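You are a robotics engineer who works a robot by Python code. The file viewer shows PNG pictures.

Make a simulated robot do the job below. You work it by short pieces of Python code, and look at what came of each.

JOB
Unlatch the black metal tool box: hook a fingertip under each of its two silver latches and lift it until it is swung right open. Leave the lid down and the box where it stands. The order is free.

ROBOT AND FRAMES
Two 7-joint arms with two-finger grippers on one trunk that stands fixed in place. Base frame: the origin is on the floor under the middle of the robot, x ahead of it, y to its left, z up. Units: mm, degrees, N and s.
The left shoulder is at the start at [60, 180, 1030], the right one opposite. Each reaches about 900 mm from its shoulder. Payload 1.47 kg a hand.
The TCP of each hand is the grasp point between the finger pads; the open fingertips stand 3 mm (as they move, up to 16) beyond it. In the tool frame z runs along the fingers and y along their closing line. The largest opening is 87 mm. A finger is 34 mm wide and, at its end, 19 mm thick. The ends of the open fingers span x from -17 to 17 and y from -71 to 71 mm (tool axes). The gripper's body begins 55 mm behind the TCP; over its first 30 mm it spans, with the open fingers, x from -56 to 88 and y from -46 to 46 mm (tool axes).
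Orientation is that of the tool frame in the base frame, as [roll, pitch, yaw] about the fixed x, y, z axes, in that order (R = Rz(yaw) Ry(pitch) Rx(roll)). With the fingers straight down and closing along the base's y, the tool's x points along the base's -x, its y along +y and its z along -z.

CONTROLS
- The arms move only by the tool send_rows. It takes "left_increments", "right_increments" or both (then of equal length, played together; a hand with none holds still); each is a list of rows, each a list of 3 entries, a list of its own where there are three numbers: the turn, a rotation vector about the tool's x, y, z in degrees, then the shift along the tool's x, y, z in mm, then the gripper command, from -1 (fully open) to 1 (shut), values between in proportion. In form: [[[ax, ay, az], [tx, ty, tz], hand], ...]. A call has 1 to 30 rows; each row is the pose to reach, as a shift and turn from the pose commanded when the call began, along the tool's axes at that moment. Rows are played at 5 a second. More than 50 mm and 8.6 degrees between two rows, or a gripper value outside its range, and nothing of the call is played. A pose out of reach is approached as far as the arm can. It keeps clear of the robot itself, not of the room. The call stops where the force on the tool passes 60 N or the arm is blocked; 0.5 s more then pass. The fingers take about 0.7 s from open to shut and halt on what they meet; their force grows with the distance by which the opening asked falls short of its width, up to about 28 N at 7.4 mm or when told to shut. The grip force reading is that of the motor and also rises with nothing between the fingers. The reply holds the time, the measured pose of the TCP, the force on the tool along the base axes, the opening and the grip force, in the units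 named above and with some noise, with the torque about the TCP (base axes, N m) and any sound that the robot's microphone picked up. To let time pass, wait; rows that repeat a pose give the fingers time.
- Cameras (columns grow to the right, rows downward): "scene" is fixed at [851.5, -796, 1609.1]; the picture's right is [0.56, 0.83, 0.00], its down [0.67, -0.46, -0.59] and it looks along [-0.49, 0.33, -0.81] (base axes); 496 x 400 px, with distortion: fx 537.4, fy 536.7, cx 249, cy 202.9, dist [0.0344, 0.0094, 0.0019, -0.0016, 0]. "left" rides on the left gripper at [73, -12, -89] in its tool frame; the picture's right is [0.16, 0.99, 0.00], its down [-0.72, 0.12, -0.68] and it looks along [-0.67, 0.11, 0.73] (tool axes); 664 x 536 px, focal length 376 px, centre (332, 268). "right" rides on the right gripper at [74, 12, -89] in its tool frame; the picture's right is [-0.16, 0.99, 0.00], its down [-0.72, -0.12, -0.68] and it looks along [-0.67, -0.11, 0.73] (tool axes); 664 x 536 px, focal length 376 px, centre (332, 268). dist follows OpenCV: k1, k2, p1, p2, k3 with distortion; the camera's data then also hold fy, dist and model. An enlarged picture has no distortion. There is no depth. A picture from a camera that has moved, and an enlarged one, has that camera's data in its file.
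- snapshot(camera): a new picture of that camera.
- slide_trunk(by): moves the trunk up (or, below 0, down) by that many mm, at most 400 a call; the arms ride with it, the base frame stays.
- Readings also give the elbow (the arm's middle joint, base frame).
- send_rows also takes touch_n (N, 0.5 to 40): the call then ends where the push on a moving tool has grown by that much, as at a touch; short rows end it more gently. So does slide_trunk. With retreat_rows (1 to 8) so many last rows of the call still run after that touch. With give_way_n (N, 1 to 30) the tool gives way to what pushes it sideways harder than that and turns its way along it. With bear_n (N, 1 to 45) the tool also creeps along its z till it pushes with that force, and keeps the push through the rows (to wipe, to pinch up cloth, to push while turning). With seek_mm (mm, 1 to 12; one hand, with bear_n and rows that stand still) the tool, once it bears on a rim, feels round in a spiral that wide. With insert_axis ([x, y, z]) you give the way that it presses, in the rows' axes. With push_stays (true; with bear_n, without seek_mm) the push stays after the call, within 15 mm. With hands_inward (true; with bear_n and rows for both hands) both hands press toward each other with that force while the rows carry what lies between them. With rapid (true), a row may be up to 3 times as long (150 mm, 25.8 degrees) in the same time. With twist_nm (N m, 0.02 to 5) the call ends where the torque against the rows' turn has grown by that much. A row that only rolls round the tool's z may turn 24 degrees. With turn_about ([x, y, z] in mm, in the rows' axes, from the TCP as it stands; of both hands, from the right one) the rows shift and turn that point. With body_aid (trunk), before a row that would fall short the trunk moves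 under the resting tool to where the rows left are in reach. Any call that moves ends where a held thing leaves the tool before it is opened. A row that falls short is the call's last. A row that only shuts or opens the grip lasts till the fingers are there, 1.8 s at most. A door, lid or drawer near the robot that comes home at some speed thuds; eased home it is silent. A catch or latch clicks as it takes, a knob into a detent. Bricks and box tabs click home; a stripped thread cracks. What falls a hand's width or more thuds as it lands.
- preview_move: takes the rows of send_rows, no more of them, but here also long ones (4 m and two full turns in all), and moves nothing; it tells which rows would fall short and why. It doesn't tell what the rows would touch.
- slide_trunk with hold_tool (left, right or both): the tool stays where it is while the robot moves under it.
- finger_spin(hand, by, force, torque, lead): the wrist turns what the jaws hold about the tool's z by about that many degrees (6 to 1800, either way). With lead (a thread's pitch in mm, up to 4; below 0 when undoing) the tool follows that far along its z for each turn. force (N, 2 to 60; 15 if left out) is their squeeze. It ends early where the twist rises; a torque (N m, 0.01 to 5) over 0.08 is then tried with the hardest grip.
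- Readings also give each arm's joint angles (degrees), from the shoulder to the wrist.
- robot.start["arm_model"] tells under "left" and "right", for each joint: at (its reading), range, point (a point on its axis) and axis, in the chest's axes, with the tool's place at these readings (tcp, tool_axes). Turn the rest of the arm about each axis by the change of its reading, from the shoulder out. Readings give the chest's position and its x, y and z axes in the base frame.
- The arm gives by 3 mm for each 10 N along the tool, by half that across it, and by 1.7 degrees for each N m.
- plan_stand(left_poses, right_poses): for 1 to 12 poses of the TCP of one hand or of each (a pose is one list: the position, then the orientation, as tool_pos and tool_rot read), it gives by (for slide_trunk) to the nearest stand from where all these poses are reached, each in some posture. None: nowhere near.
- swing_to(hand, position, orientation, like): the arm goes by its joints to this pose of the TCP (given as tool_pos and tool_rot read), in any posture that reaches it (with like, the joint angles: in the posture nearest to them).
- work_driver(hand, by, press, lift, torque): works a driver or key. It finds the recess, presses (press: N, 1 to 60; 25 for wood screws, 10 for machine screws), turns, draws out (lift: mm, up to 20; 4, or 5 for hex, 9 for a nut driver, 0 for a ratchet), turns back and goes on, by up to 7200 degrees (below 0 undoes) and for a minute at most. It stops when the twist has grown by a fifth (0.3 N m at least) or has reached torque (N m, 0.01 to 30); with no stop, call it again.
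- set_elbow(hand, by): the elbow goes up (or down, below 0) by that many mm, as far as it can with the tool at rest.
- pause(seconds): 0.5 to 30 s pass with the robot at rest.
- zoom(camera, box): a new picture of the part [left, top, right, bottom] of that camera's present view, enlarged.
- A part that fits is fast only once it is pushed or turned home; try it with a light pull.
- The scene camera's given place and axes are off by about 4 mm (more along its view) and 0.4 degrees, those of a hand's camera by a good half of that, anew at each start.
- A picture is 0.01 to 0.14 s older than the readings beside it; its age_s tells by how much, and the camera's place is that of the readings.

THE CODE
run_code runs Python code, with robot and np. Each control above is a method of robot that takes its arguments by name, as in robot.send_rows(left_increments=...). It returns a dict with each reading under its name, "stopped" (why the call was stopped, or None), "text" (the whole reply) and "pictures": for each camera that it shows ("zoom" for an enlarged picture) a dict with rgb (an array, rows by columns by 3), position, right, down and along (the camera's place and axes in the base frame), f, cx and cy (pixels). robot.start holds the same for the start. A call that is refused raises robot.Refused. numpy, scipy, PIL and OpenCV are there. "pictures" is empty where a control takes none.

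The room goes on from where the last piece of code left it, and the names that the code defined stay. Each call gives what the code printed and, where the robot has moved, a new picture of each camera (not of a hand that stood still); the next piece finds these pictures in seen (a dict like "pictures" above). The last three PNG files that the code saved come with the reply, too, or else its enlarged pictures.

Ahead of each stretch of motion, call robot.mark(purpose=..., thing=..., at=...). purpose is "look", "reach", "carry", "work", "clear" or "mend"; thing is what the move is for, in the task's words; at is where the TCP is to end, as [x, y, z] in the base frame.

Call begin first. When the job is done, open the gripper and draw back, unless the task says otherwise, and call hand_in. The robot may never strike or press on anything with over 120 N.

Request:
begin()

```text
The code runs in /workdir/runs/start0.
t: 0.0
left_tool_pos: [456.5, -90.2, 720.6]
left_tool_rot: [-180.0, 0.1, 180.0]
left_wrist_force: [0.6, -0.1, 0.0]
left_torque: [0.0, -0.01, -0.03]
left_grip_width: 86.8
left_finger_force: 0.1
left_joint angles: [-43.1, 67.4, -17.9, 103.3, 0.2, 21.9, 34.1]
left_elbow: [322.7, 2.3, 1210.1]
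right_tool_pos: [68.5, -581.5, 696.1]
right_tool_rot: [179.9, 0.0, -180.0]
right_wrist_force: [0.8, 0.4, -0.8]
right_torque: [-0.02, 0.0, -0.01]
right_grip_width: 86.9
right_finger_force: 0.0
right_joint angles: [96.1, 34.2, 8.8, 117.7, -31.4, 9.7, -59.5]
right_elbow: [41.1, -497.9, 1214.9]
trunk travel left (down, up): [-30.0, 200.0]
chest position: [29.2, 0.1, 1030.5]
chest axes: [[1.0, 0.0, 0.0], [0.0, 1.0, 0.0], [0.0, 0.0, 1.0]]
at 0 s; pictures: scene, right, left
```

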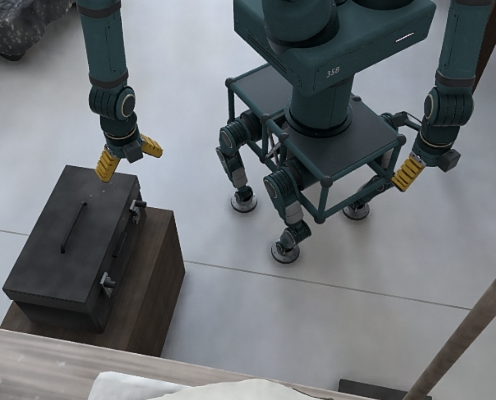

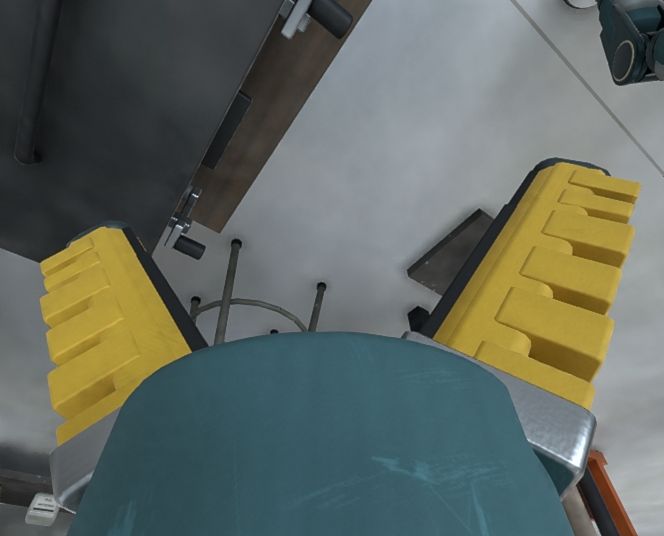

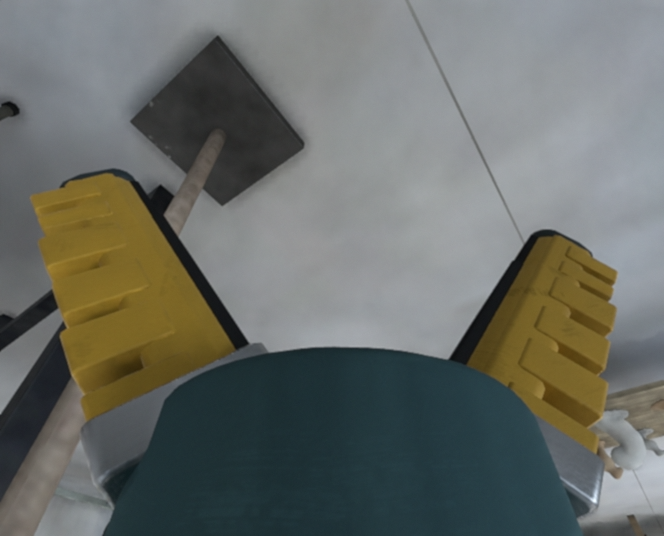

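```python
s=robot.start
print(s.keys())
for k,p in s['pictures'].items():
    print(k,{a:b for a,b in p.items() if a!='rgb'})
print(s['arm_model'])
z1=robot.zoom(camera='scene',box=[0,150,200,350])
z2=robot.zoom(camera='scene',box=[105,180,165,240])
z3=robot.zoom(camera='scene',box=[75,255,135,315])
```

```text
dict_keys(['stopped', 'text', 't', 'left_tool_pos', 'left_tool_rot', 'left_wrist_force', 'left_torque', 'left_grip_width', 'left_finger_force', 'left_joint angles', 'left_elbow', 'right_tool_pos', 'right_tool_rot', 'right_wrist_force', 'right_torque', 'right_grip_width', 'right_finger_force', 'right_joint angles', 'right_elbow', 'trunk travel left (down, up)', 'chest position', 'chest axes', 'pictures', 'arm_model'])
scene {'position': array([ 851.5, -796. , 1609.1]), 'right': array([0.5634, 0.8262, 0.    ]), 'down': array([ 0.6672, -0.455 , -0.5898]), 'along': array([-0.4873,  0.3323, -0.8076]), 'f': 537.4, 'cx': 249.0, 'cy': 202.9, 'fy': 536.7, 'dist': array([ 0.0344,  0.0094,  0.0019, -0.0016,  0.    ]), 'model': 'radial', 'age_s': 0.076}
right {'position': array([  -4.1, -568.3,  783.7]), 'right': array([ 1.564e-01,  9.877e-01, -1.000e-04]), 'down': array([ 0.724 , -0.1146,  0.6802]), 'along': array([ 0.6719, -0.1065, -0.733 ]), 'f': 375.8, 'cx': 332.0, 'cy': 268.0, 'age_s': 0.051}
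left {'position': array([ 381.1, -102.3,  809.1]), 'right': array([-1.574e-01,  9.876e-01, -3.000e-04]), 'down': array([0.7238, 0.1156, 0.6803]), 'along': array([ 0.6719,  0.1068, -0.733 ]), 'f': 375.8, 'cx': 332.0, 'cy': 268.0, 'age_s': 0.051}
{'left': {'at': [-43.08, 67.43, -17.93, 103.29, 0.16, 21.93, 34.15], 'range': [[-129.0, 129.0], [-84.0, 118.0], [-147.0, 147.0], [2.0, 147.0], [-164.0, 164.0], [-115.0, 115.0], [-172.0, 172.0]], 'point': [[30.0, 122.9, -155.6], [30.0, 179.7, 0.0], [103.7, 129.4, 63.0], [293.4, -0.2, 179.3], [355.4, -42.4, 93.6], [426.0, -90.3, -118.3], [426.0, -90.3, -188.3]], 'axis': [[0.0, 0.3429, 0.9394], [0.683, 0.6861, -0.2505], [-0.6745, 0.4608, -0.5769], [0.5636, 0.8261, 0.001], [-0.3092, 0.2098, 0.9276], [0.5614, 0.8275, 0.0], [-0.0001, 0.0001, 1.0]], 'slides': [False, False, False, False, False, False, False], 'tcp': [426.0, -90.3, -310.7], 'tool_axes': [[-1.0, 0.0001, -0.0001], [0.0001, 1.0, -0.0001], [0.0001, -0.0001, -1.0]]}, 'right': {'at': [96.12, 34.21, 8.79, 117.7, -31.42, 9.68, -59.54], 'range': [[-129.0, 129.0], [-84.0, 118.0], [-147.0, 147.0], [2.0, 147.0], [-164.0, 164.0], [-115.0, 115.0], [-172.0, 172.0]], 'point': [[30.0, -122.9, -155.6], [30.0, -179.7, 0.0], [23.5, -268.0, 63.9], [10.6, -496.1, 182.8], [18.9, -548.8, 82.2], [38.4, -581.9, -143.1], [38.4, -581.9, -213.1]], 'axis': [[0.0, 0.3429, -0.9394], [0.9943, -0.1001, -0.0366], [-0.0599, -0.8087, 0.5852], [0.9961, -0.0104, 0.0876], [0.0852, -0.1448, -0.9858], [0.862, 0.5069, 0.0], [0.0, 0.0001, -1.0]], 'slides': [False, False, False, False, False, False, False], 'tcp': [38.4, -581.9, -335.5], 'tool_axes': [[-1.0, 0.0, 0.0], [0.0, 1.0, 0.0], [0.0, 0.0001, -1.0]]}}
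at 0 s; pictures: 002_zoom.png, 003_zoom.png, 004_zoom.png
```

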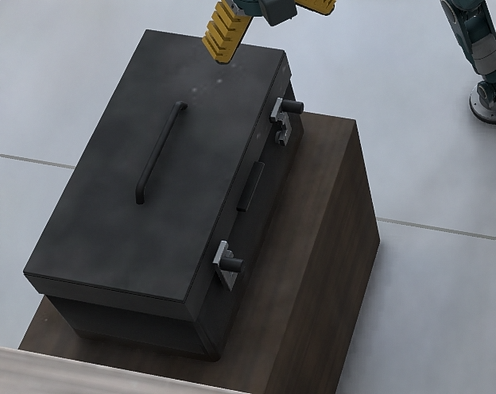

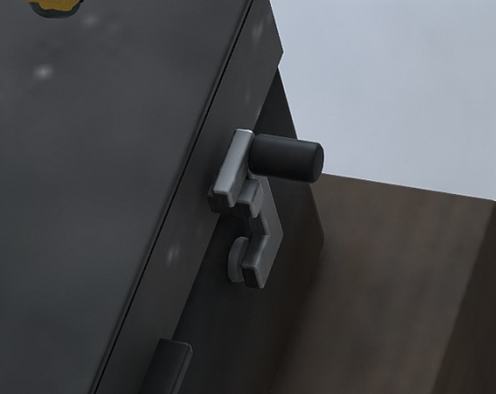

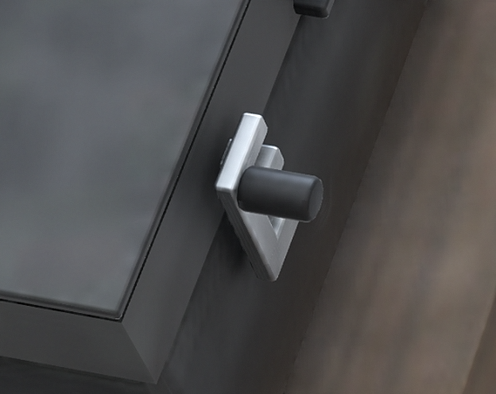

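```python
z4=robot.zoom(camera='right',box=[260,0,370,89])
z5=robot.zoom(camera='right',box=[135,175,245,264])
z6=robot.zoom(camera='right',box=[100,0,420,270])
for z in (z1,z2,z3,z4,z5,z6):
    print({a:(b if a!='rgb' else b.shape) for a,b in z['pictures']['zoom'].items()})
```

```text
{'position': array([ 851.5, -796. , 1609.1]), 'right': array([0.5634, 0.8262, 0.    ]), 'down': array([ 0.6672, -0.455 , -0.5898]), 'along': array([-0.4873,  0.3323, -0.8076]), 'f': 1061.6, 'cx': 505.5, 'cy': 104.6, 'age_s': 0.076, 'rgb': (394, 496, 3)}
{'position': array([ 851.5, -796. , 1609.1]), 'right': array([0.5634, 0.8262, 0.    ]), 'down': array([ 0.6672, -0.455 , -0.5898]), 'along': array([-0.4873,  0.3323, -0.8076]), 'f': 3528.8, 'cx': 994.1, 'cy': 150.7, 'age_s': 0.076, 'rgb': (394, 496, 3)}
{'position': array([ 851.5, -796. , 1609.1]), 'right': array([0.5634, 0.8262, 0.    ]), 'down': array([ 0.6672, -0.455 , -0.5898]), 'along': array([-0.4873,  0.3323, -0.8076]), 'f': 3538.5, 'cx': 1190.9, 'cy': -340.9, 'age_s': 0.076, 'rgb': (394, 496, 3)}
{'position': array([  -4.1, -568.3,  783.7]), 'right': array([ 1.564e-01,  9.877e-01, -1.000e-04]), 'down': array([ 0.724 , -0.1146,  0.6802]), 'along': array([ 0.6719, -0.1065, -0.733 ]), 'f': 2263.3, 'cx': 434.4, 'cy': 1614.0, 'age_s': 0.051, 'rgb': (536, 664, 3)}
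{'position': array([  -4.1, -568.3,  783.7]), 'right': array([ 1.564e-01,  9.877e-01, -1.000e-04]), 'down': array([ 0.724 , -0.1146,  0.6802]), 'along': array([ 0.6719, -0.1065, -0.733 ]), 'f': 2263.3, 'cx': 1187.2, 'cy': 560.1, 'age_s': 0.051, 'rgb': (536, 664, 3)}
{'position': array([  -4.1, -568.3,  783.7]), 'right': array([ 1.564e-01,  9.877e-01, -1.000e-04]), 'down': array([ 0.724 , -0.1146,  0.6802]), 'along': array([ 0.6719, -0.1065, -0.733 ]), 'f': 746.1, 'cx': 474.9, 'cy': 532.0, 'age_s': 0.051, 'rgb': (536, 664, 3)}
at 0 s; pictures: 005_zoom.png, 006_zoom.png, 007_zoom.png
```

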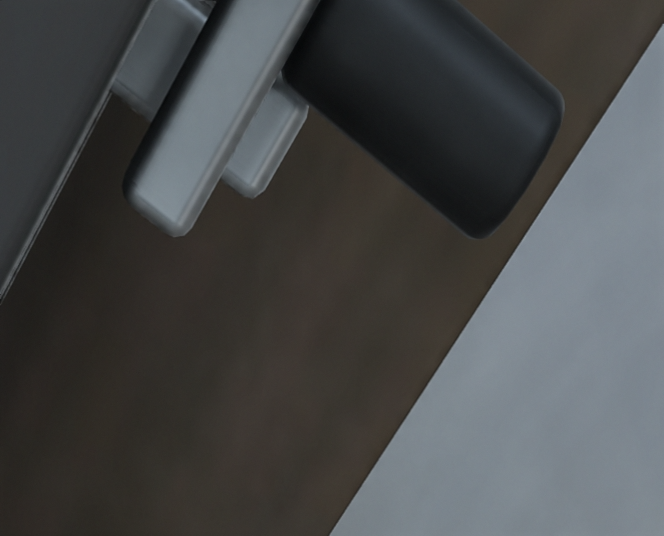

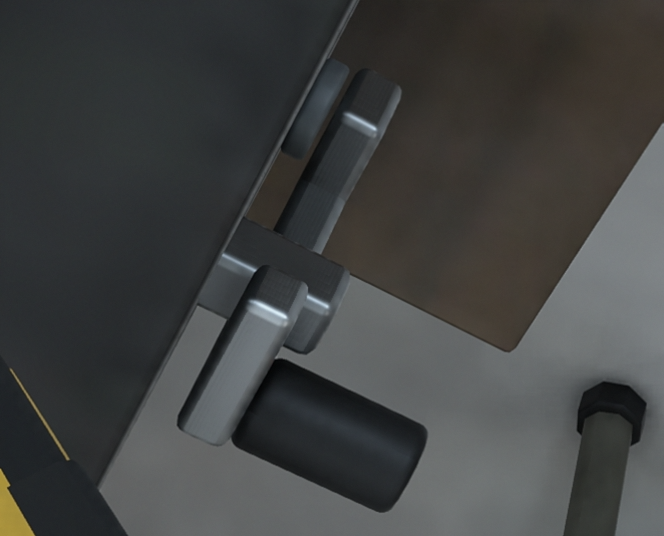

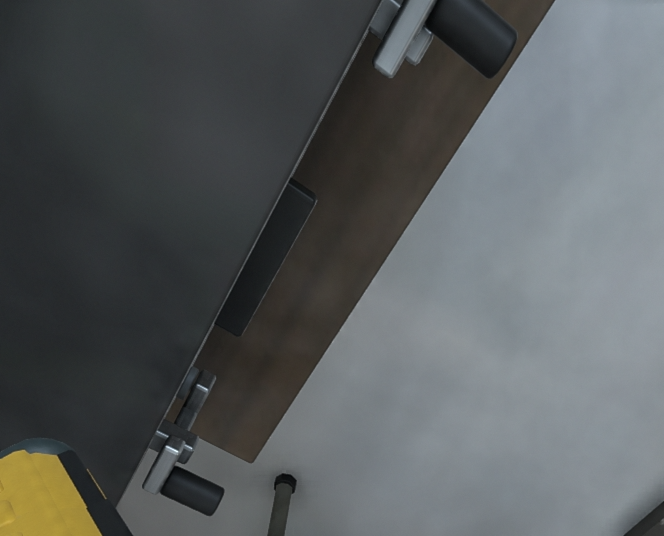

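```python
import cv2
from PIL import Image
from scipy.spatial.transform import Rotation as Ro
np.set_printoptions(precision=1,suppress=True)
def P(z): 
    return z['pictures']['zoom'] if 'pictures' in z else z
def ray(p,u,v):
    p=P(p)
    if 'dist' in p:
        K=np.array([[p['f'],0,p['cx']],[0,p['fy'],p['cy']],[0,0,1]])
        x,y=cv2.undistortPoints(np.array([[[u,v]]],float),K,np.array(p['dist']))[0,0]
    else:
        x=(u-p['cx'])/p['f'];y=(v-p['cy'])/p['f']
    d=x*p['right']+y*p['down']+p['along']
    return np.array(p['position'],float),d/np.linalg.norm(d)
def tri(*obs):
    A=np.zeros((3,3));b=np.zeros(3);rs=[ray(*o) for o in obs]
    for o,d in rs:
        M=np.eye(3)-np.outer(d,d);A+=M;b+=M@o
    X=np.linalg.solve(A,b)
    return X,[round(float(np.linalg.norm(np.cross(X-o,d))),1) for o,d in rs]
def proj(p,X):
    p=P(p);d=np.array(X,float)-p['position']
    x=d@p['right']/(d@p['along']);y=d@p['down']/(d@p['along'])
    return np.array([p['cx']+p['f']*x,p['cy']+p['f']*y])
def onz(p,u,v,z):
    o,d=ray(p,u,v);return o+d*(z-o[2])/d[2]
print('knob A end',tri((z2,317,162),(z4,522,170)))
print('knob A base',tri((z2,253,154),(z4,330,15)))
print('knob B end',tri((z3,315,199),(z5,405,470)))
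print('knob B base',tri((z3,246,188),(z5,258,400)))
print('hook A tip top',tri((z2,222,192),(z4,155,215)))
print('hook B tip top',tri((z3,254,116),(z5,270,312)))
print('hook B corner top',tri((z3,226,187),(z5,202,432)))
print('stand corner',)
print('lid tab corner',tri((z1,264,164),(z6,316,200)),tri((z1,247,211),(z6,239,335)))
zs=robot.zoom(camera='scene',box=[60,190,160,290])
def enh(z,name,g=0.55,sc=2):
    im=P(z)['rgb'].astype(float)/255
    im=(im**g*255).astype(np.uint8)
    Image.fromarray(im).resize((im.shape[1]*sc,im.shape[0]*sc),Image.LANCZOS).save(name)
enh(z2,'a.png');enh(z3,'b.png');enh(z5,'c.png')
```

```text
knob A end (array([  46.8, -564.8,  511.8]), [2.4, 2.4])
knob A base (array([  30.5, -582.7,  513. ]), [1.5, 1.5])
knob B end (array([ 208.1, -726. ,  510.5]), [1.6, 1.6])
knob B base (array([ 190.9, -743.4,  510.4]), [1.2, 1.2])
hook A tip top (array([  43.7, -602.4,  518.7]), [2.2, 2.2])
hook B tip top (array([ 170.8, -729.6,  517.5]), [1.6, 1.6])
hook B corner top (array([ 190.6, -749.6,  517.4]), [1.6, 1.6])
stand corner
lid tab corner (array([  84.6, -640.3,  495.5]), [2.0, 2.0]) (array([ 133.3, -688.5,  495. ]), [2.8, 2.8])
at 0 s; pictures: a.png, b.png, c.png
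```

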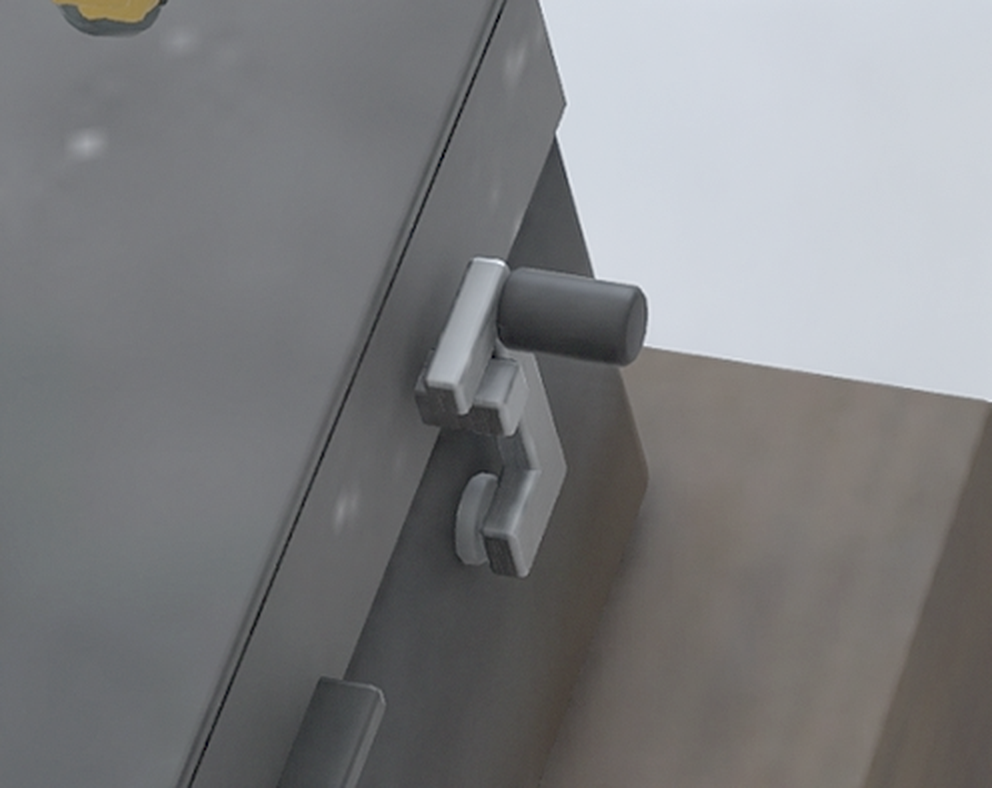

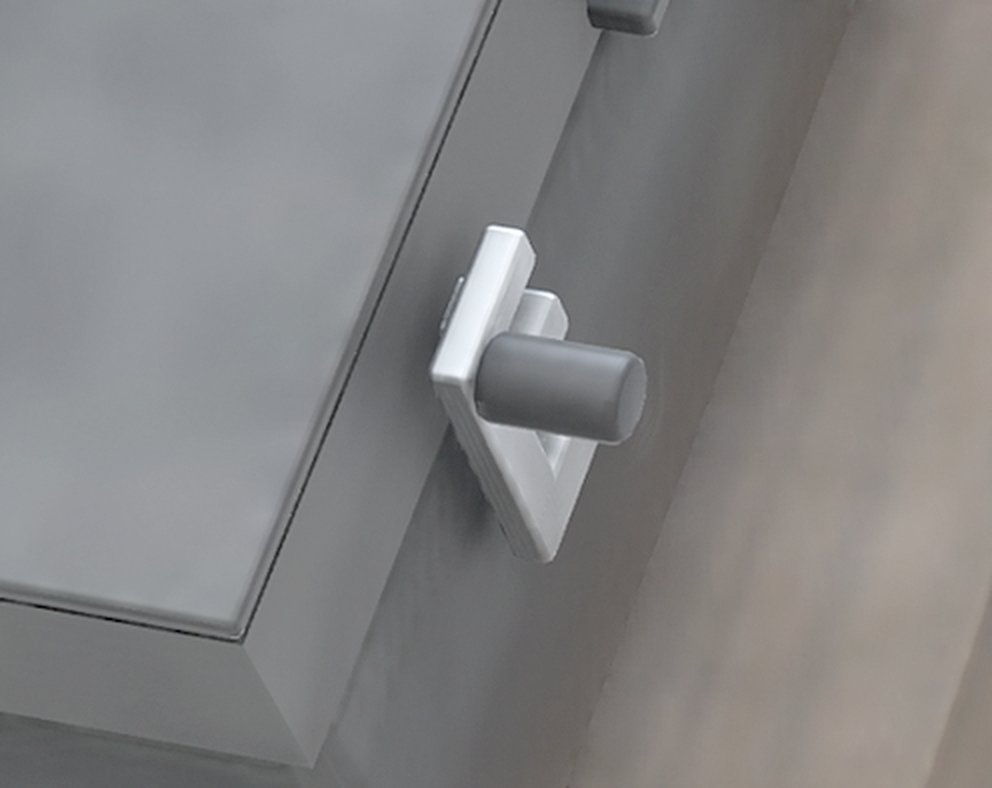

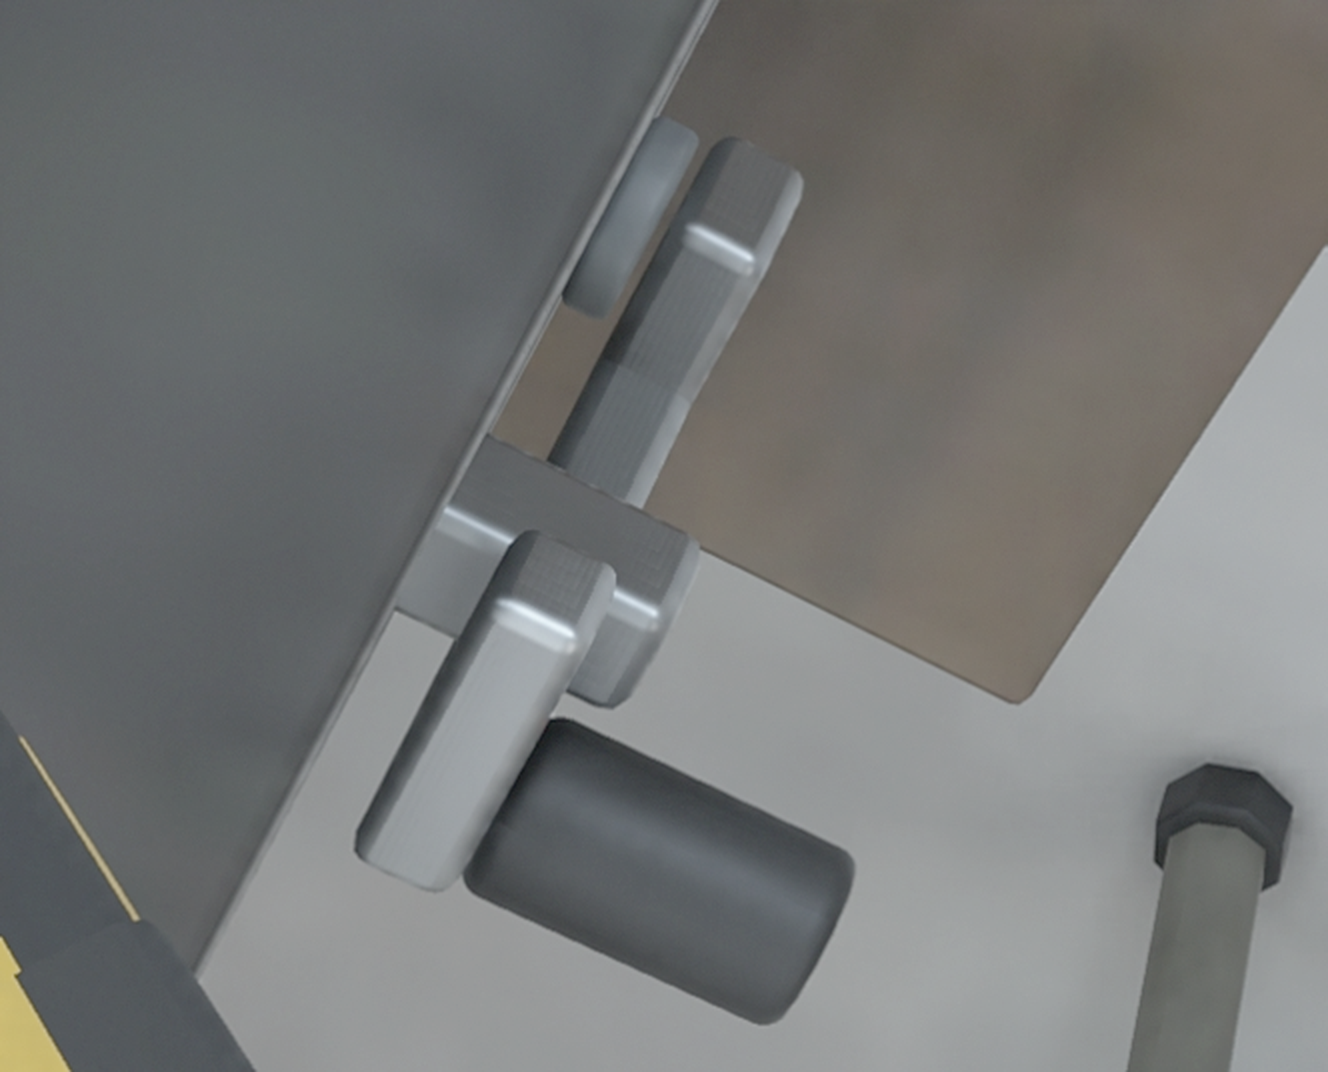

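```python
U=np.array([1,-1,0])/2**.5;N=np.array([1,1,0])/2**.5;Z=np.array([0,0,1.])
def B(X): return np.array([X@U,X@N,X[2]])
def W(u,n,z): return u*U+n*N+z*Z
def onn(p,u,v,n):
    o,d=ray(p,u,v);return B(o+d*(n-o@N)/(d@N))
print('A front face n=-391')
for nm,(a,b) in dict(top_tip_top=(460,388),top_tip_bot=(468,412),top_corner=(505,262),low_corner=(567,468),inner=(540,470),low_tip_top=(512,537),low_tip_bot=(527,575)).items():
    print(nm,onn(z2,a/2,b/2,-391.5))
print('disc',onn(z2,482/2,520/2,-401))
print('block',onn(z2,520/2,360/2,-385),onn(z2,502/2,405/2,-385),onn(z2,513/2,435/2,-385))
print('B')
for nm,(a,b) in dict(top_tip_top=(522,228),top_tip_bot=(535,258),top_corner=(466,380),low_corner=(552,562),inner=(553,475)).items():
    print(nm,onn(z3,a/2,b/2,-391.5))
print('lid corner B top', B(tri((z3,122,320),(z5,100,490))[0]))
for n in (-400,-403,-406,-409):
    print(n,onn(z3,122,320,n),onn(z3,157,384,n),onn(z2,283,52,n),onn(z5,358,0,n),onn(z5,100,490,n),onn(z4,0,300,n))
print('stand corner', [ (z,B(onz(z1,356,119,z)),B(onz(z1,251,392,z)),B(onz(z5,512,351,z)),B(onz(z4,330,535,z))) for z in (360,380,400)])
print(B(onz(z1,380,240,0)))
print(onn(z1,219,360,-408))
```

```text
A front face n=-391
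top_tip_top [ 453.3 -391.5  514.1]
top_tip_bot [ 453.  -391.5  505.8]
top_corner [ 424.4 -391.5  516. ]
low_corner [ 423.2 -391.5  444.8]
inner [ 433.4 -391.5  458.6]
low_tip_top [ 450.8 -391.5  460. ]
low_tip_bot [ 449.5 -391.5  444.7]
disc [ 444.  -401.   453.6]
block [ 440.2 -385.   507. ] [ 451.3 -385.   507.4] [ 450.5 -385.   496.3]
B
top_tip_top [ 635.1 -391.5  517.3]
top_tip_bot [ 635.2 -391.5  506.5]
top_corner [ 664.6 -391.5  515.9]
low_corner [ 664.3 -391.5  445.3]
inner [ 654.4 -391.5  460.4]
lid corner B top [ 710.2 -411.7  498.9]
-400 [ 729.4 -400.   543.8] [ 729.6 -400.   494.8] [ 370.  -400.   494.7] [-510.6 -400.  2108. ] [-1391.   -400.   2440.9] [ 130.8 -400.  1731.8]
-403 [ 726.4 -403.   536.5] [ 726.7 -403.   487.2] [ 364.6 -403.   487. ] [  64.1 -403.  1271.2] [-260.  -403.  1393.8] [ 300.2 -403.  1132.7]
-406 [ 723.5 -406.   529.2] [ 723.7 -406.   479.5] [ 359.2 -406.   479.4] [ 638.8 -406.   434.5] [ 871.  -406.   346.7] [ 469.7 -406.   533.7]
-409 [ 720.5 -409.   521.9] [ 720.7 -409.   471.9] [ 353.7 -409.   471.8] [1213.5 -409.  -402.3] [2001.9 -409.  -700.4] [ 639.1 -409.   -65.4]
stand corner [(360, array([ 333.9, -337.4,  360. ]), array([ 751.5, -354. ,  360. ]), array([ 756.2, -341.6,  360. ]), array([ 517.1, -341.8,  360. ])), (380, array([ 347.2, -331.4,  380. ]), array([ 758.1, -347.7,  380. ]), array([ 739.3, -344.6,  380. ]), array([ 511.5, -344.8,  380. ])), (400, array([ 360.6, -325.4,  400. ]), array([ 764.7, -341.4,  400. ]), array([ 722.5, -347.5,  400. ]), array([ 505.9, -347.8,  400. ]))]
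[ 333.1 -337.4    0. ]
[ 718.  -408.   355.2]
at 0 s; pictures: none, as the robot has not moved
```

```python
S=s['pictures']['scene'];RC=s['pictures']['right'];LC=s['pictures']['left']
for z in (450,600,750,900,1100):
    print(z,[B(onz(S,a,b,z)) for a,b in ((0,330),(160,358),(340,392))],onz(S,160,358,z))
print('foot',onz(S,285,252,10),B(onz(S,285,252,10)),onz(S,244,202,10))
print('pole base',onz(LC,217,135,15), B(onz(LC,217,135,15)))
def Rtool(tilt,roll):
    # tilt: degrees below level, fingers toward the box; roll: about +N through the base frame
    t=np.radians(tilt)
    z=-N*np.cos(t)-Z*np.sin(t); x=Z*np.cos(t)-N*np.sin(t); y=np.cross(z,x)
    return Ro.from_rotvec(N*np.radians(roll))*Ro.from_matrix(np.c_[x,y,z])
print('roll +30 takes Z to',B(Ro.from_rotvec(N*np.radians(30)).apply(Z)))
def pose(p,R): return list(map(float,p))+list(map(float,R.as_euler('xyz',degrees=True)))
for tilt in (0,15,30):
    ps=[pose(W(462,-366,515),Rtool(tilt,0)),pose(W(385,-366,465),Rtool(tilt,90)),pose(W(385,-366,465),Rtool(tilt,-90)),pose(W(628,-366,515),Rtool(tilt,0)),pose(W(705,-366,465),Rtool(tilt,-90)),pose(W(705,-366,465),Rtool(tilt,90))]
    print(tilt,robot.plan_stand(right_poses=ps)['text'])
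```

```text
450 [array([ 785.8, -603.3,  450. ]), array([ 784. , -231.5,  450. ]), array([784. , 163.3, 450. ])] [ 390.7 -718.1  450. ]
600 [array([ 834.8, -520.1,  600. ]), array([ 833.3, -196.4,  600. ]), array([833.3, 147.2, 600. ])] [ 450.4 -728.2  600. ]
750 [array([ 883.9, -437. ,  750. ]), array([ 882.6, -161.4,  750. ]), array([882.6, 131.2, 750. ])] [ 510.  -738.2  750. ]
900 [array([ 933. , -353.8,  900. ]), array([ 931.9, -126.4,  900. ]), array([931.9, 115.1, 900. ])] [ 569.6 -748.3  900. ]
1100 [array([ 998.4, -243. , 1100. ]), array([ 997.7,  -79.7, 1100. ]), array([ 997.7,   93.7, 1100. ])] [ 649.1 -761.8 1100. ]
foot [ 130.2 -153.7   10. ] [200.8 -16.6  10. ] [-127.2 -150.9   10. ]
pole base [ 759.4 -295.    15. ] [745.6 328.4  15. ]
roll +30 takes Z to [ 0.5 -0.   0.9]
solution.py:74: UserWarning: Gimbal lock detected. Setting third angle to zero since it is not possible to uniquely determine all angles.
0 by: None
15 by: None
30 by: None
at 0 s; pictures: scene
```

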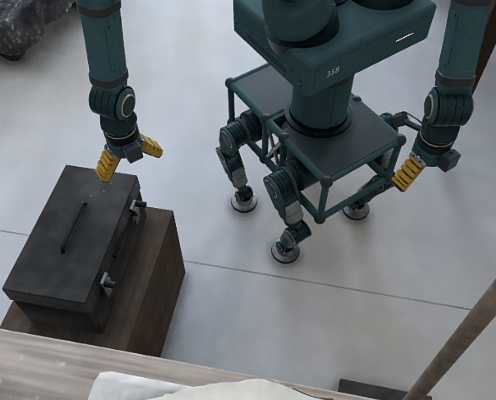

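```python
g1=robot.zoom(camera='scene',box=[85,115,175,187])
g2=robot.zoom(camera='scene',box=[380,125,470,197])
g3=robot.zoom(camera='scene',box=[50,60,210,190])
enh(g1,'a.png',0.7);enh(g2,'b.png',0.7);enh(g3,'c.png',0.7)
```

```text
at 0 s; pictures: a.png, b.png, c.png
```

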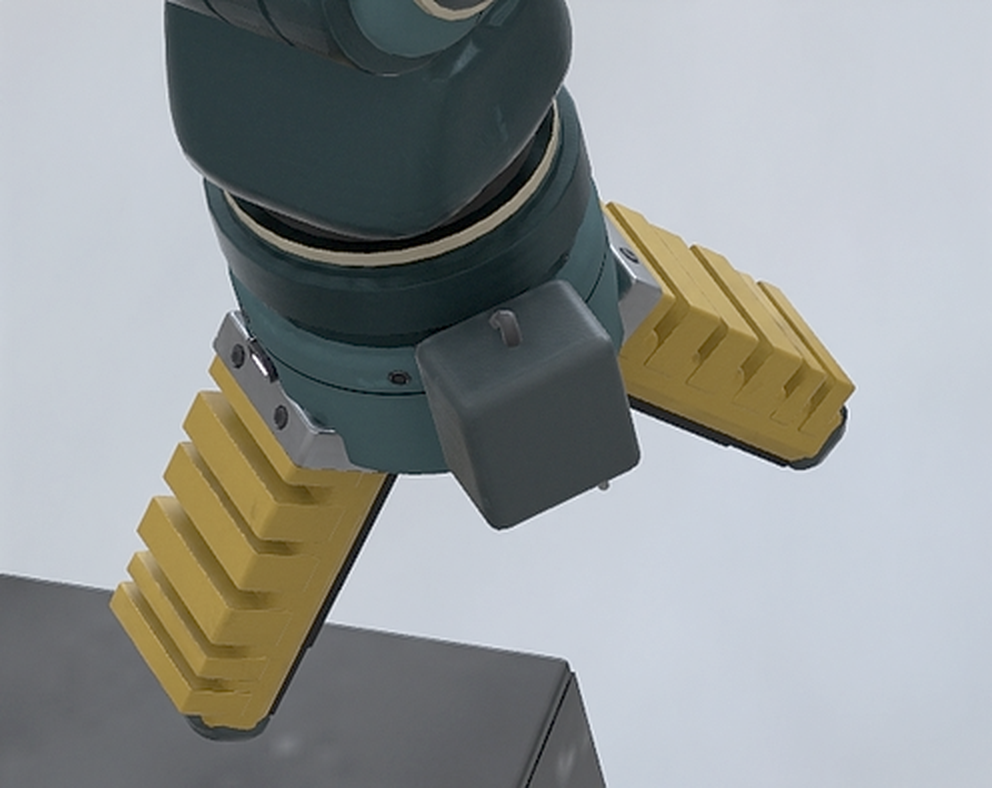

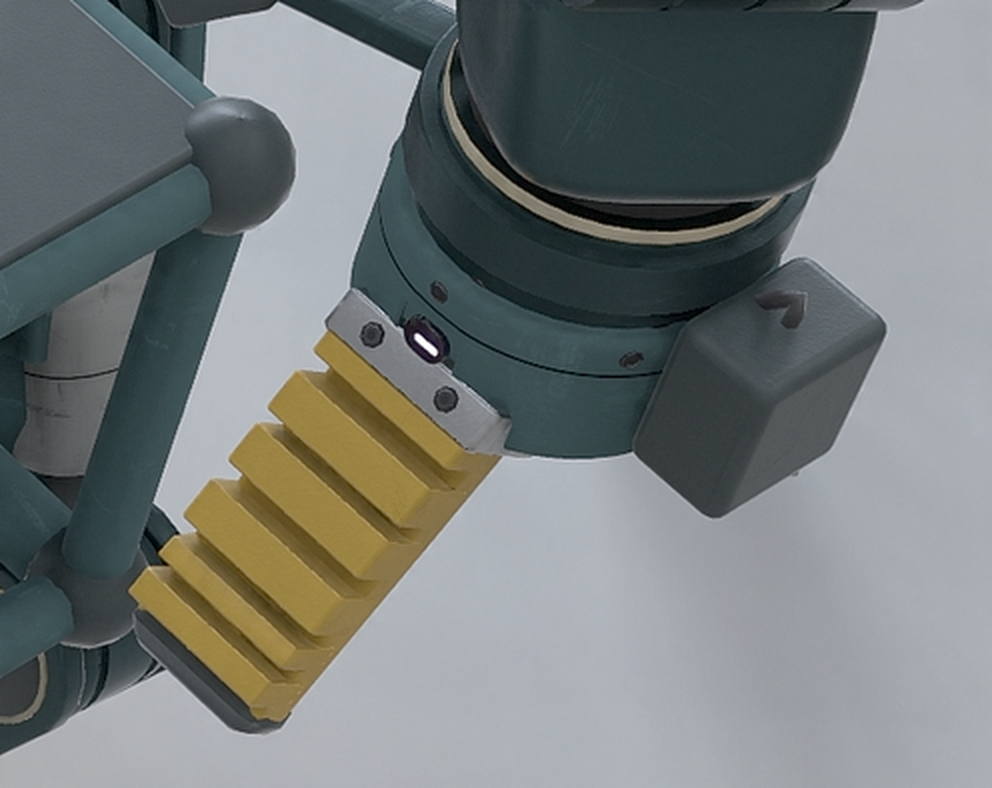

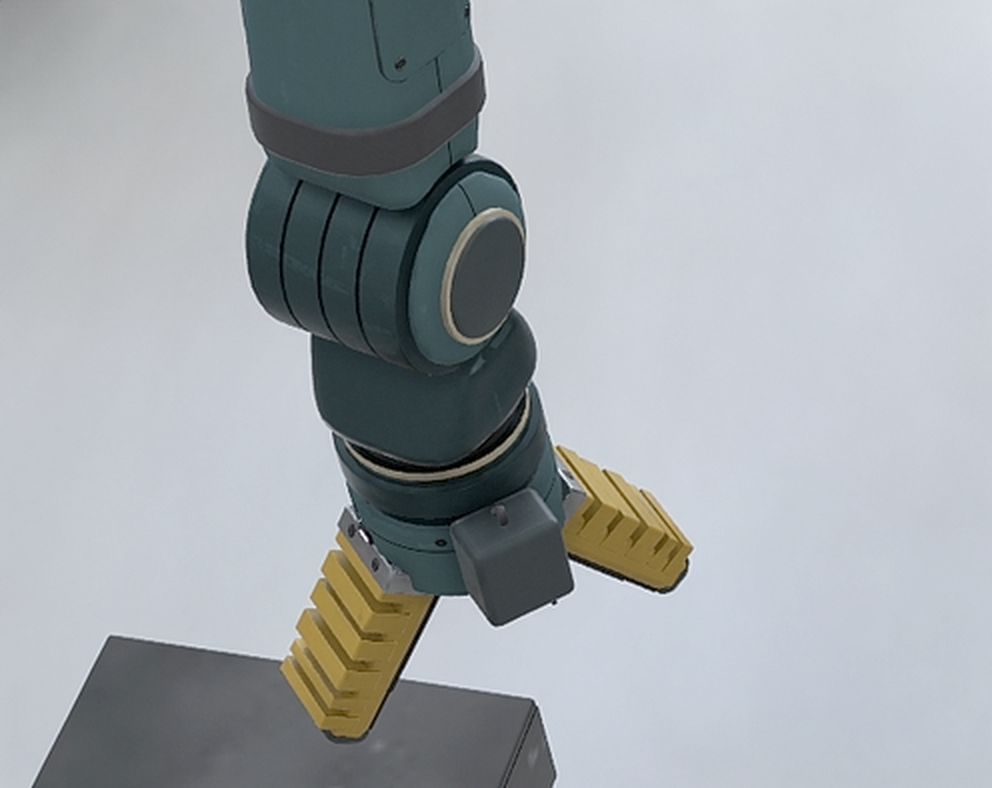

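```python
def cur(r): return np.array(r['right_tool_pos'],float),Ro.from_euler('xyz',r['right_tool_rot'],degrees=True)
p0,R0=cur(s)
f1=robot.zoom(camera='right',box=[400,140,664,400])
def ontoolx(p,u,v,x,pp,RR):
    o,d=ray(p,u,v);o=RR.inv().apply(o-pp);d=RR.inv().apply(d);return o+d*(x-o[0])/d[0]
for a,b in ((425,332),(510,205),(540,165),(555,158),(590,163),(608,172),(640,182),(635,228),(622,268),(613,320),(595,385)):
    print((a,b),ontoolx(RC,a,b,17,p0,R0),ontoolx(RC,a,b,14,p0,R0))
am=s['arm_model']['right']
def fk(q,chest=np.array(s['chest position'])):
    T=np.eye(4);pts=[]
    for i in range(7):
        pts.append((T@np.r_[am['point'][i],1])[:3]+chest)
        Rm=Ro.from_rotvec(np.array(am['axis'][i])*np.radians(q[i]-am['at'][i])).as_matrix()
        M=np.eye(4);M[:3,:3]=Rm;M[:3,3]=am['point'][i]-Rm@am['point'][i];T=T@M
    return (T@np.r_[am['tcp'],1])[:3]+chest,T[:3,:3]@np.array(am['tool_axes']).T,np.array(pts)
pt=np.array(am['point'])
print(np.linalg.norm(pt[3]-pt[1]),np.linalg.norm(pt[5]-pt[3]),np.linalg.norm(am['tcp']-pt[5]))
for e in (2,10,20,30,40,50,60):
    q=list(am['at']);q[3]=e;pp=fk(q)[2];print(e,np.linalg.norm(pp[5]-pp[1]))
print(B(pp[1]))
```

```text
(425, 332) [ 17.   21.2 -46.4] [ 14.   21.6 -44.2]
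(510, 205) [ 17.   47.1 -12.1] [14.  48.9 -8. ]
(540, 165) [17.  60.   3.8] [14.  62.5  8.7]
(555, 158) [17.  64.8  6.3] [14.  67.6 11.3]
(590, 163) [17.  71.4  1.5] [14.  74.5  6.3]
(608, 172) [17.  73.1 -3.7] [14.  76.3  0.8]
(640, 182) [17.  77.1 -9.6] [14.  80.6 -5.4]
(635, 228) [ 17.   67.4 -25.4] [ 14.   70.3 -22. ]
(622, 268) [ 17.   59.3 -36.1] [ 14.   61.7 -33.3]
(613, 320) [ 17.   51.8 -47.5] [ 14.   53.9 -45.4]
(595, 385) [ 17.   43.6 -58.7] [ 14.   45.3 -57.2]
365.9250742980044 338.14980408097233 192.4
2 701.2654836234291
10 703.9395843240644
20 702.4670396912387
30 695.6567247905897
40 683.5607208923032
50 666.2715562826254
60 643.9215454544535
[ 168.9  -85.1 1030.5]
at 0 s; pictures: 016_zoom.png
```

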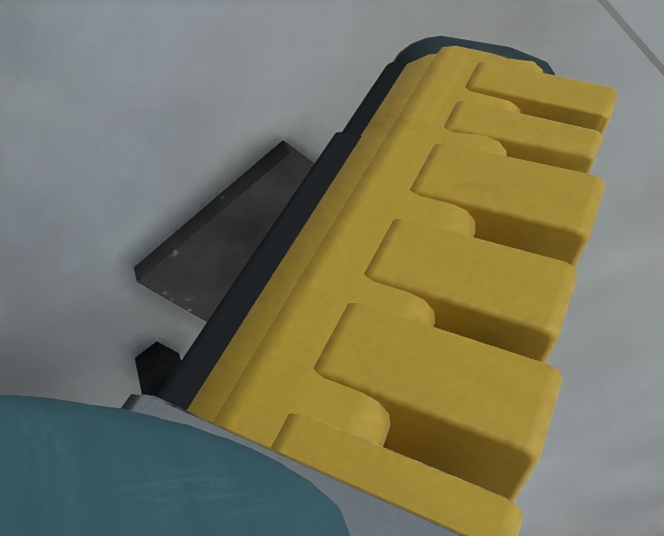

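```python
def Rt(beta,gam):
    b=np.radians(beta)
    x=-U;z=-Z*np.cos(b)-N*np.sin(b);y=np.cross(z,x)
    return Ro.from_rotvec(-N*np.radians(gam))*Ro.from_matrix(np.c_[x,y,z])
TIP=np.array([0,-60,3.])
def tcp_for(tipB,R,off=TIP): return W(*tipB)-R.apply(off)
def rows_from(p,R,poses,g=-1):
    return [[list(map(float,(R.inv()*Q).as_rotvec(degrees=True))),list(map(float,R.inv().apply(q-p))),g] for q,Q in poses]
def ease(n): 
    t=np.arange(1,n+1)/n;return t*t*(3-2*t)
def line(p,R,q,Q,n):
    rv=(R.inv()*Q).as_rotvec()
    return [(p+(q-p)*t,R*Ro.from_rotvec(rv*t)) for t in ease(n)]
RW=Rt(30,25)
print([B(v).round(2).tolist() for v in RW.as_matrix().T], np.degrees((R0.inv()*RW).magnitude()))
pre=tcp_for((460,-355,548),RW);print(pre,B(pre))
ps=[(tcp_for(t,RW),RW) for t in ((460,-355,548),(458,-381,519),(425,-381,500),(400,-381,450),(410,-381,420),(450,-345,500),(630,-345,520),(630,-381,505),(680,-381,480),(700,-381,445),(700,-381,415))]
print(robot.preview_move(right_increments=rows_from(p0,R0,ps))['text'])
```

```text
[[-0.91, 0.0, -0.42], [0.21, 0.87, -0.45], [0.37, -0.5, -0.78]] 63.67787417001987
[ 120.2 -546.7  523.2] [ 471.6 -301.5  523.2]
every row is in reach
at 0 s; pictures: scene
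```

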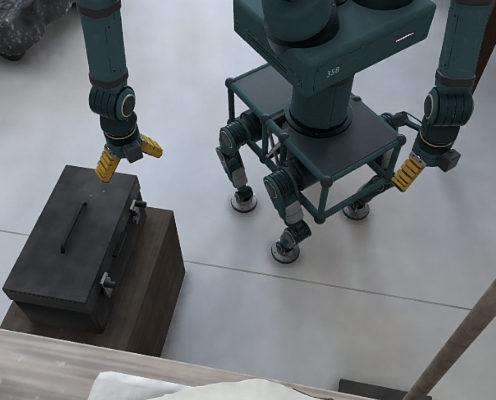

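```python
path=line(p0,R0,pre,RW,12)
print(np.array([B(q+Q.apply([0,-77,-10])) for q,Q in path]))
robot.mark(purpose='reach',thing='near silver latch of the tool box',at=list(map(float,pre)))
r=robot.send_rows(right_increments=rows_from(p0,R0,path))
print(r['text'])
def rep(r):
    p,R=cur(r);print('tip',B(p+R.apply(TIP)),'F',B(np.array(r['right_wrist_force'])),'rot err',np.degrees((R*RW.inv()).as_rotvec()),r['stopped'])
rep(r)
```

```text
[[ 513.3 -416.9  703.6]
 [ 510.8 -415.8  696.9]
 [ 506.8 -413.7  686.6]
 [ 501.2 -410.5  673.6]
 [ 494.2 -405.9  658.3]
 [ 486.2 -399.9  641.5]
 [ 477.8 -392.6  624. ]
 [ 469.7 -384.7  606.8]
 [ 462.5 -376.8  591. ]
 [ 456.7 -369.9  578. ]
 [ 453.  -365.   569.1]
 [ 451.6 -363.2  565.9]]
t: 2.9
left_tool_pos: [456.6, -90.2, 720.7]
left_tool_rot: [-180.0, 0.1, 180.0]
left_wrist_force: [-0.1, -0.1, 0.3]
left_torque: [0.0, 0.03, 0.01]
left_grip_width: 86.8
left_finger_force: 0.0
left_joint angles: [-43.1, 67.4, -17.9, 103.3, 0.2, 21.9, 34.1]
left_elbow: [322.7, 2.3, 1210.1]
right_tool_pos: [119.3, -548.3, 521.1]
right_tool_rot: [-150.0, 24.8, 135.0]
right_wrist_force: [-0.3, 1.1, 0.2]
right_torque: [-0.02, -0.02, -0.03]
right_grip_width: 86.9
right_finger_force: 0.1
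right_joint angles: [71.3, 70.6, -6.5, 114.3, 18.4, -60.4, -35.1]
right_elbow: [169.7, -527.9, 996.1]
right joints allow a turn about the tool's z of: [280.0, -240.0]
trunk travel left (down, up): [-30.0, 200.0]
chest position: [29.2, 0.1, 1030.6]
chest axes: [[1.0, 0.0, 0.0], [0.0, 1.0, 0.0], [0.0, 0.0, 1.0]]
tip [ 460.6 -356.8  546. ] F [-1.   0.6  0.2] rot err [ 0.1  0.1 -0. ] None
at 3 s; pictures: scene, right
```

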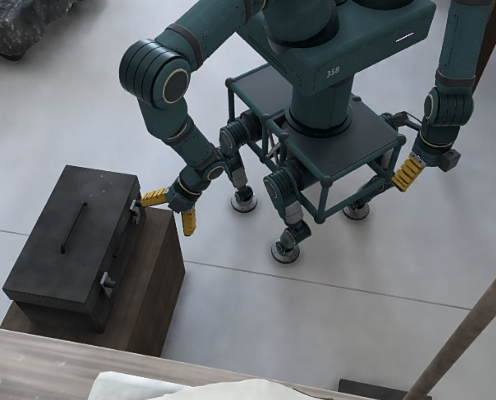

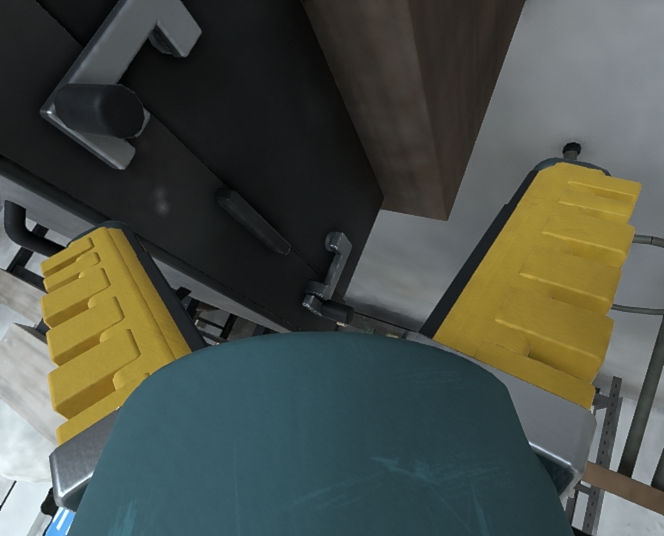

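```python
p1,R1=cur(r);H1=seen['right']
h1=robot.zoom(camera='right',box=[20,0,250,186])
h2=robot.zoom(camera='right',box=[265,225,400,334])
h3=robot.zoom(camera='scene',box=[115,170,205,242])
enh(h1,'a.png',0.55);enh(h2,'b.png',0.55);enh(h3,'c.png',0.7)
```

```text
at 3 s; pictures: a.png, b.png, c.png
```

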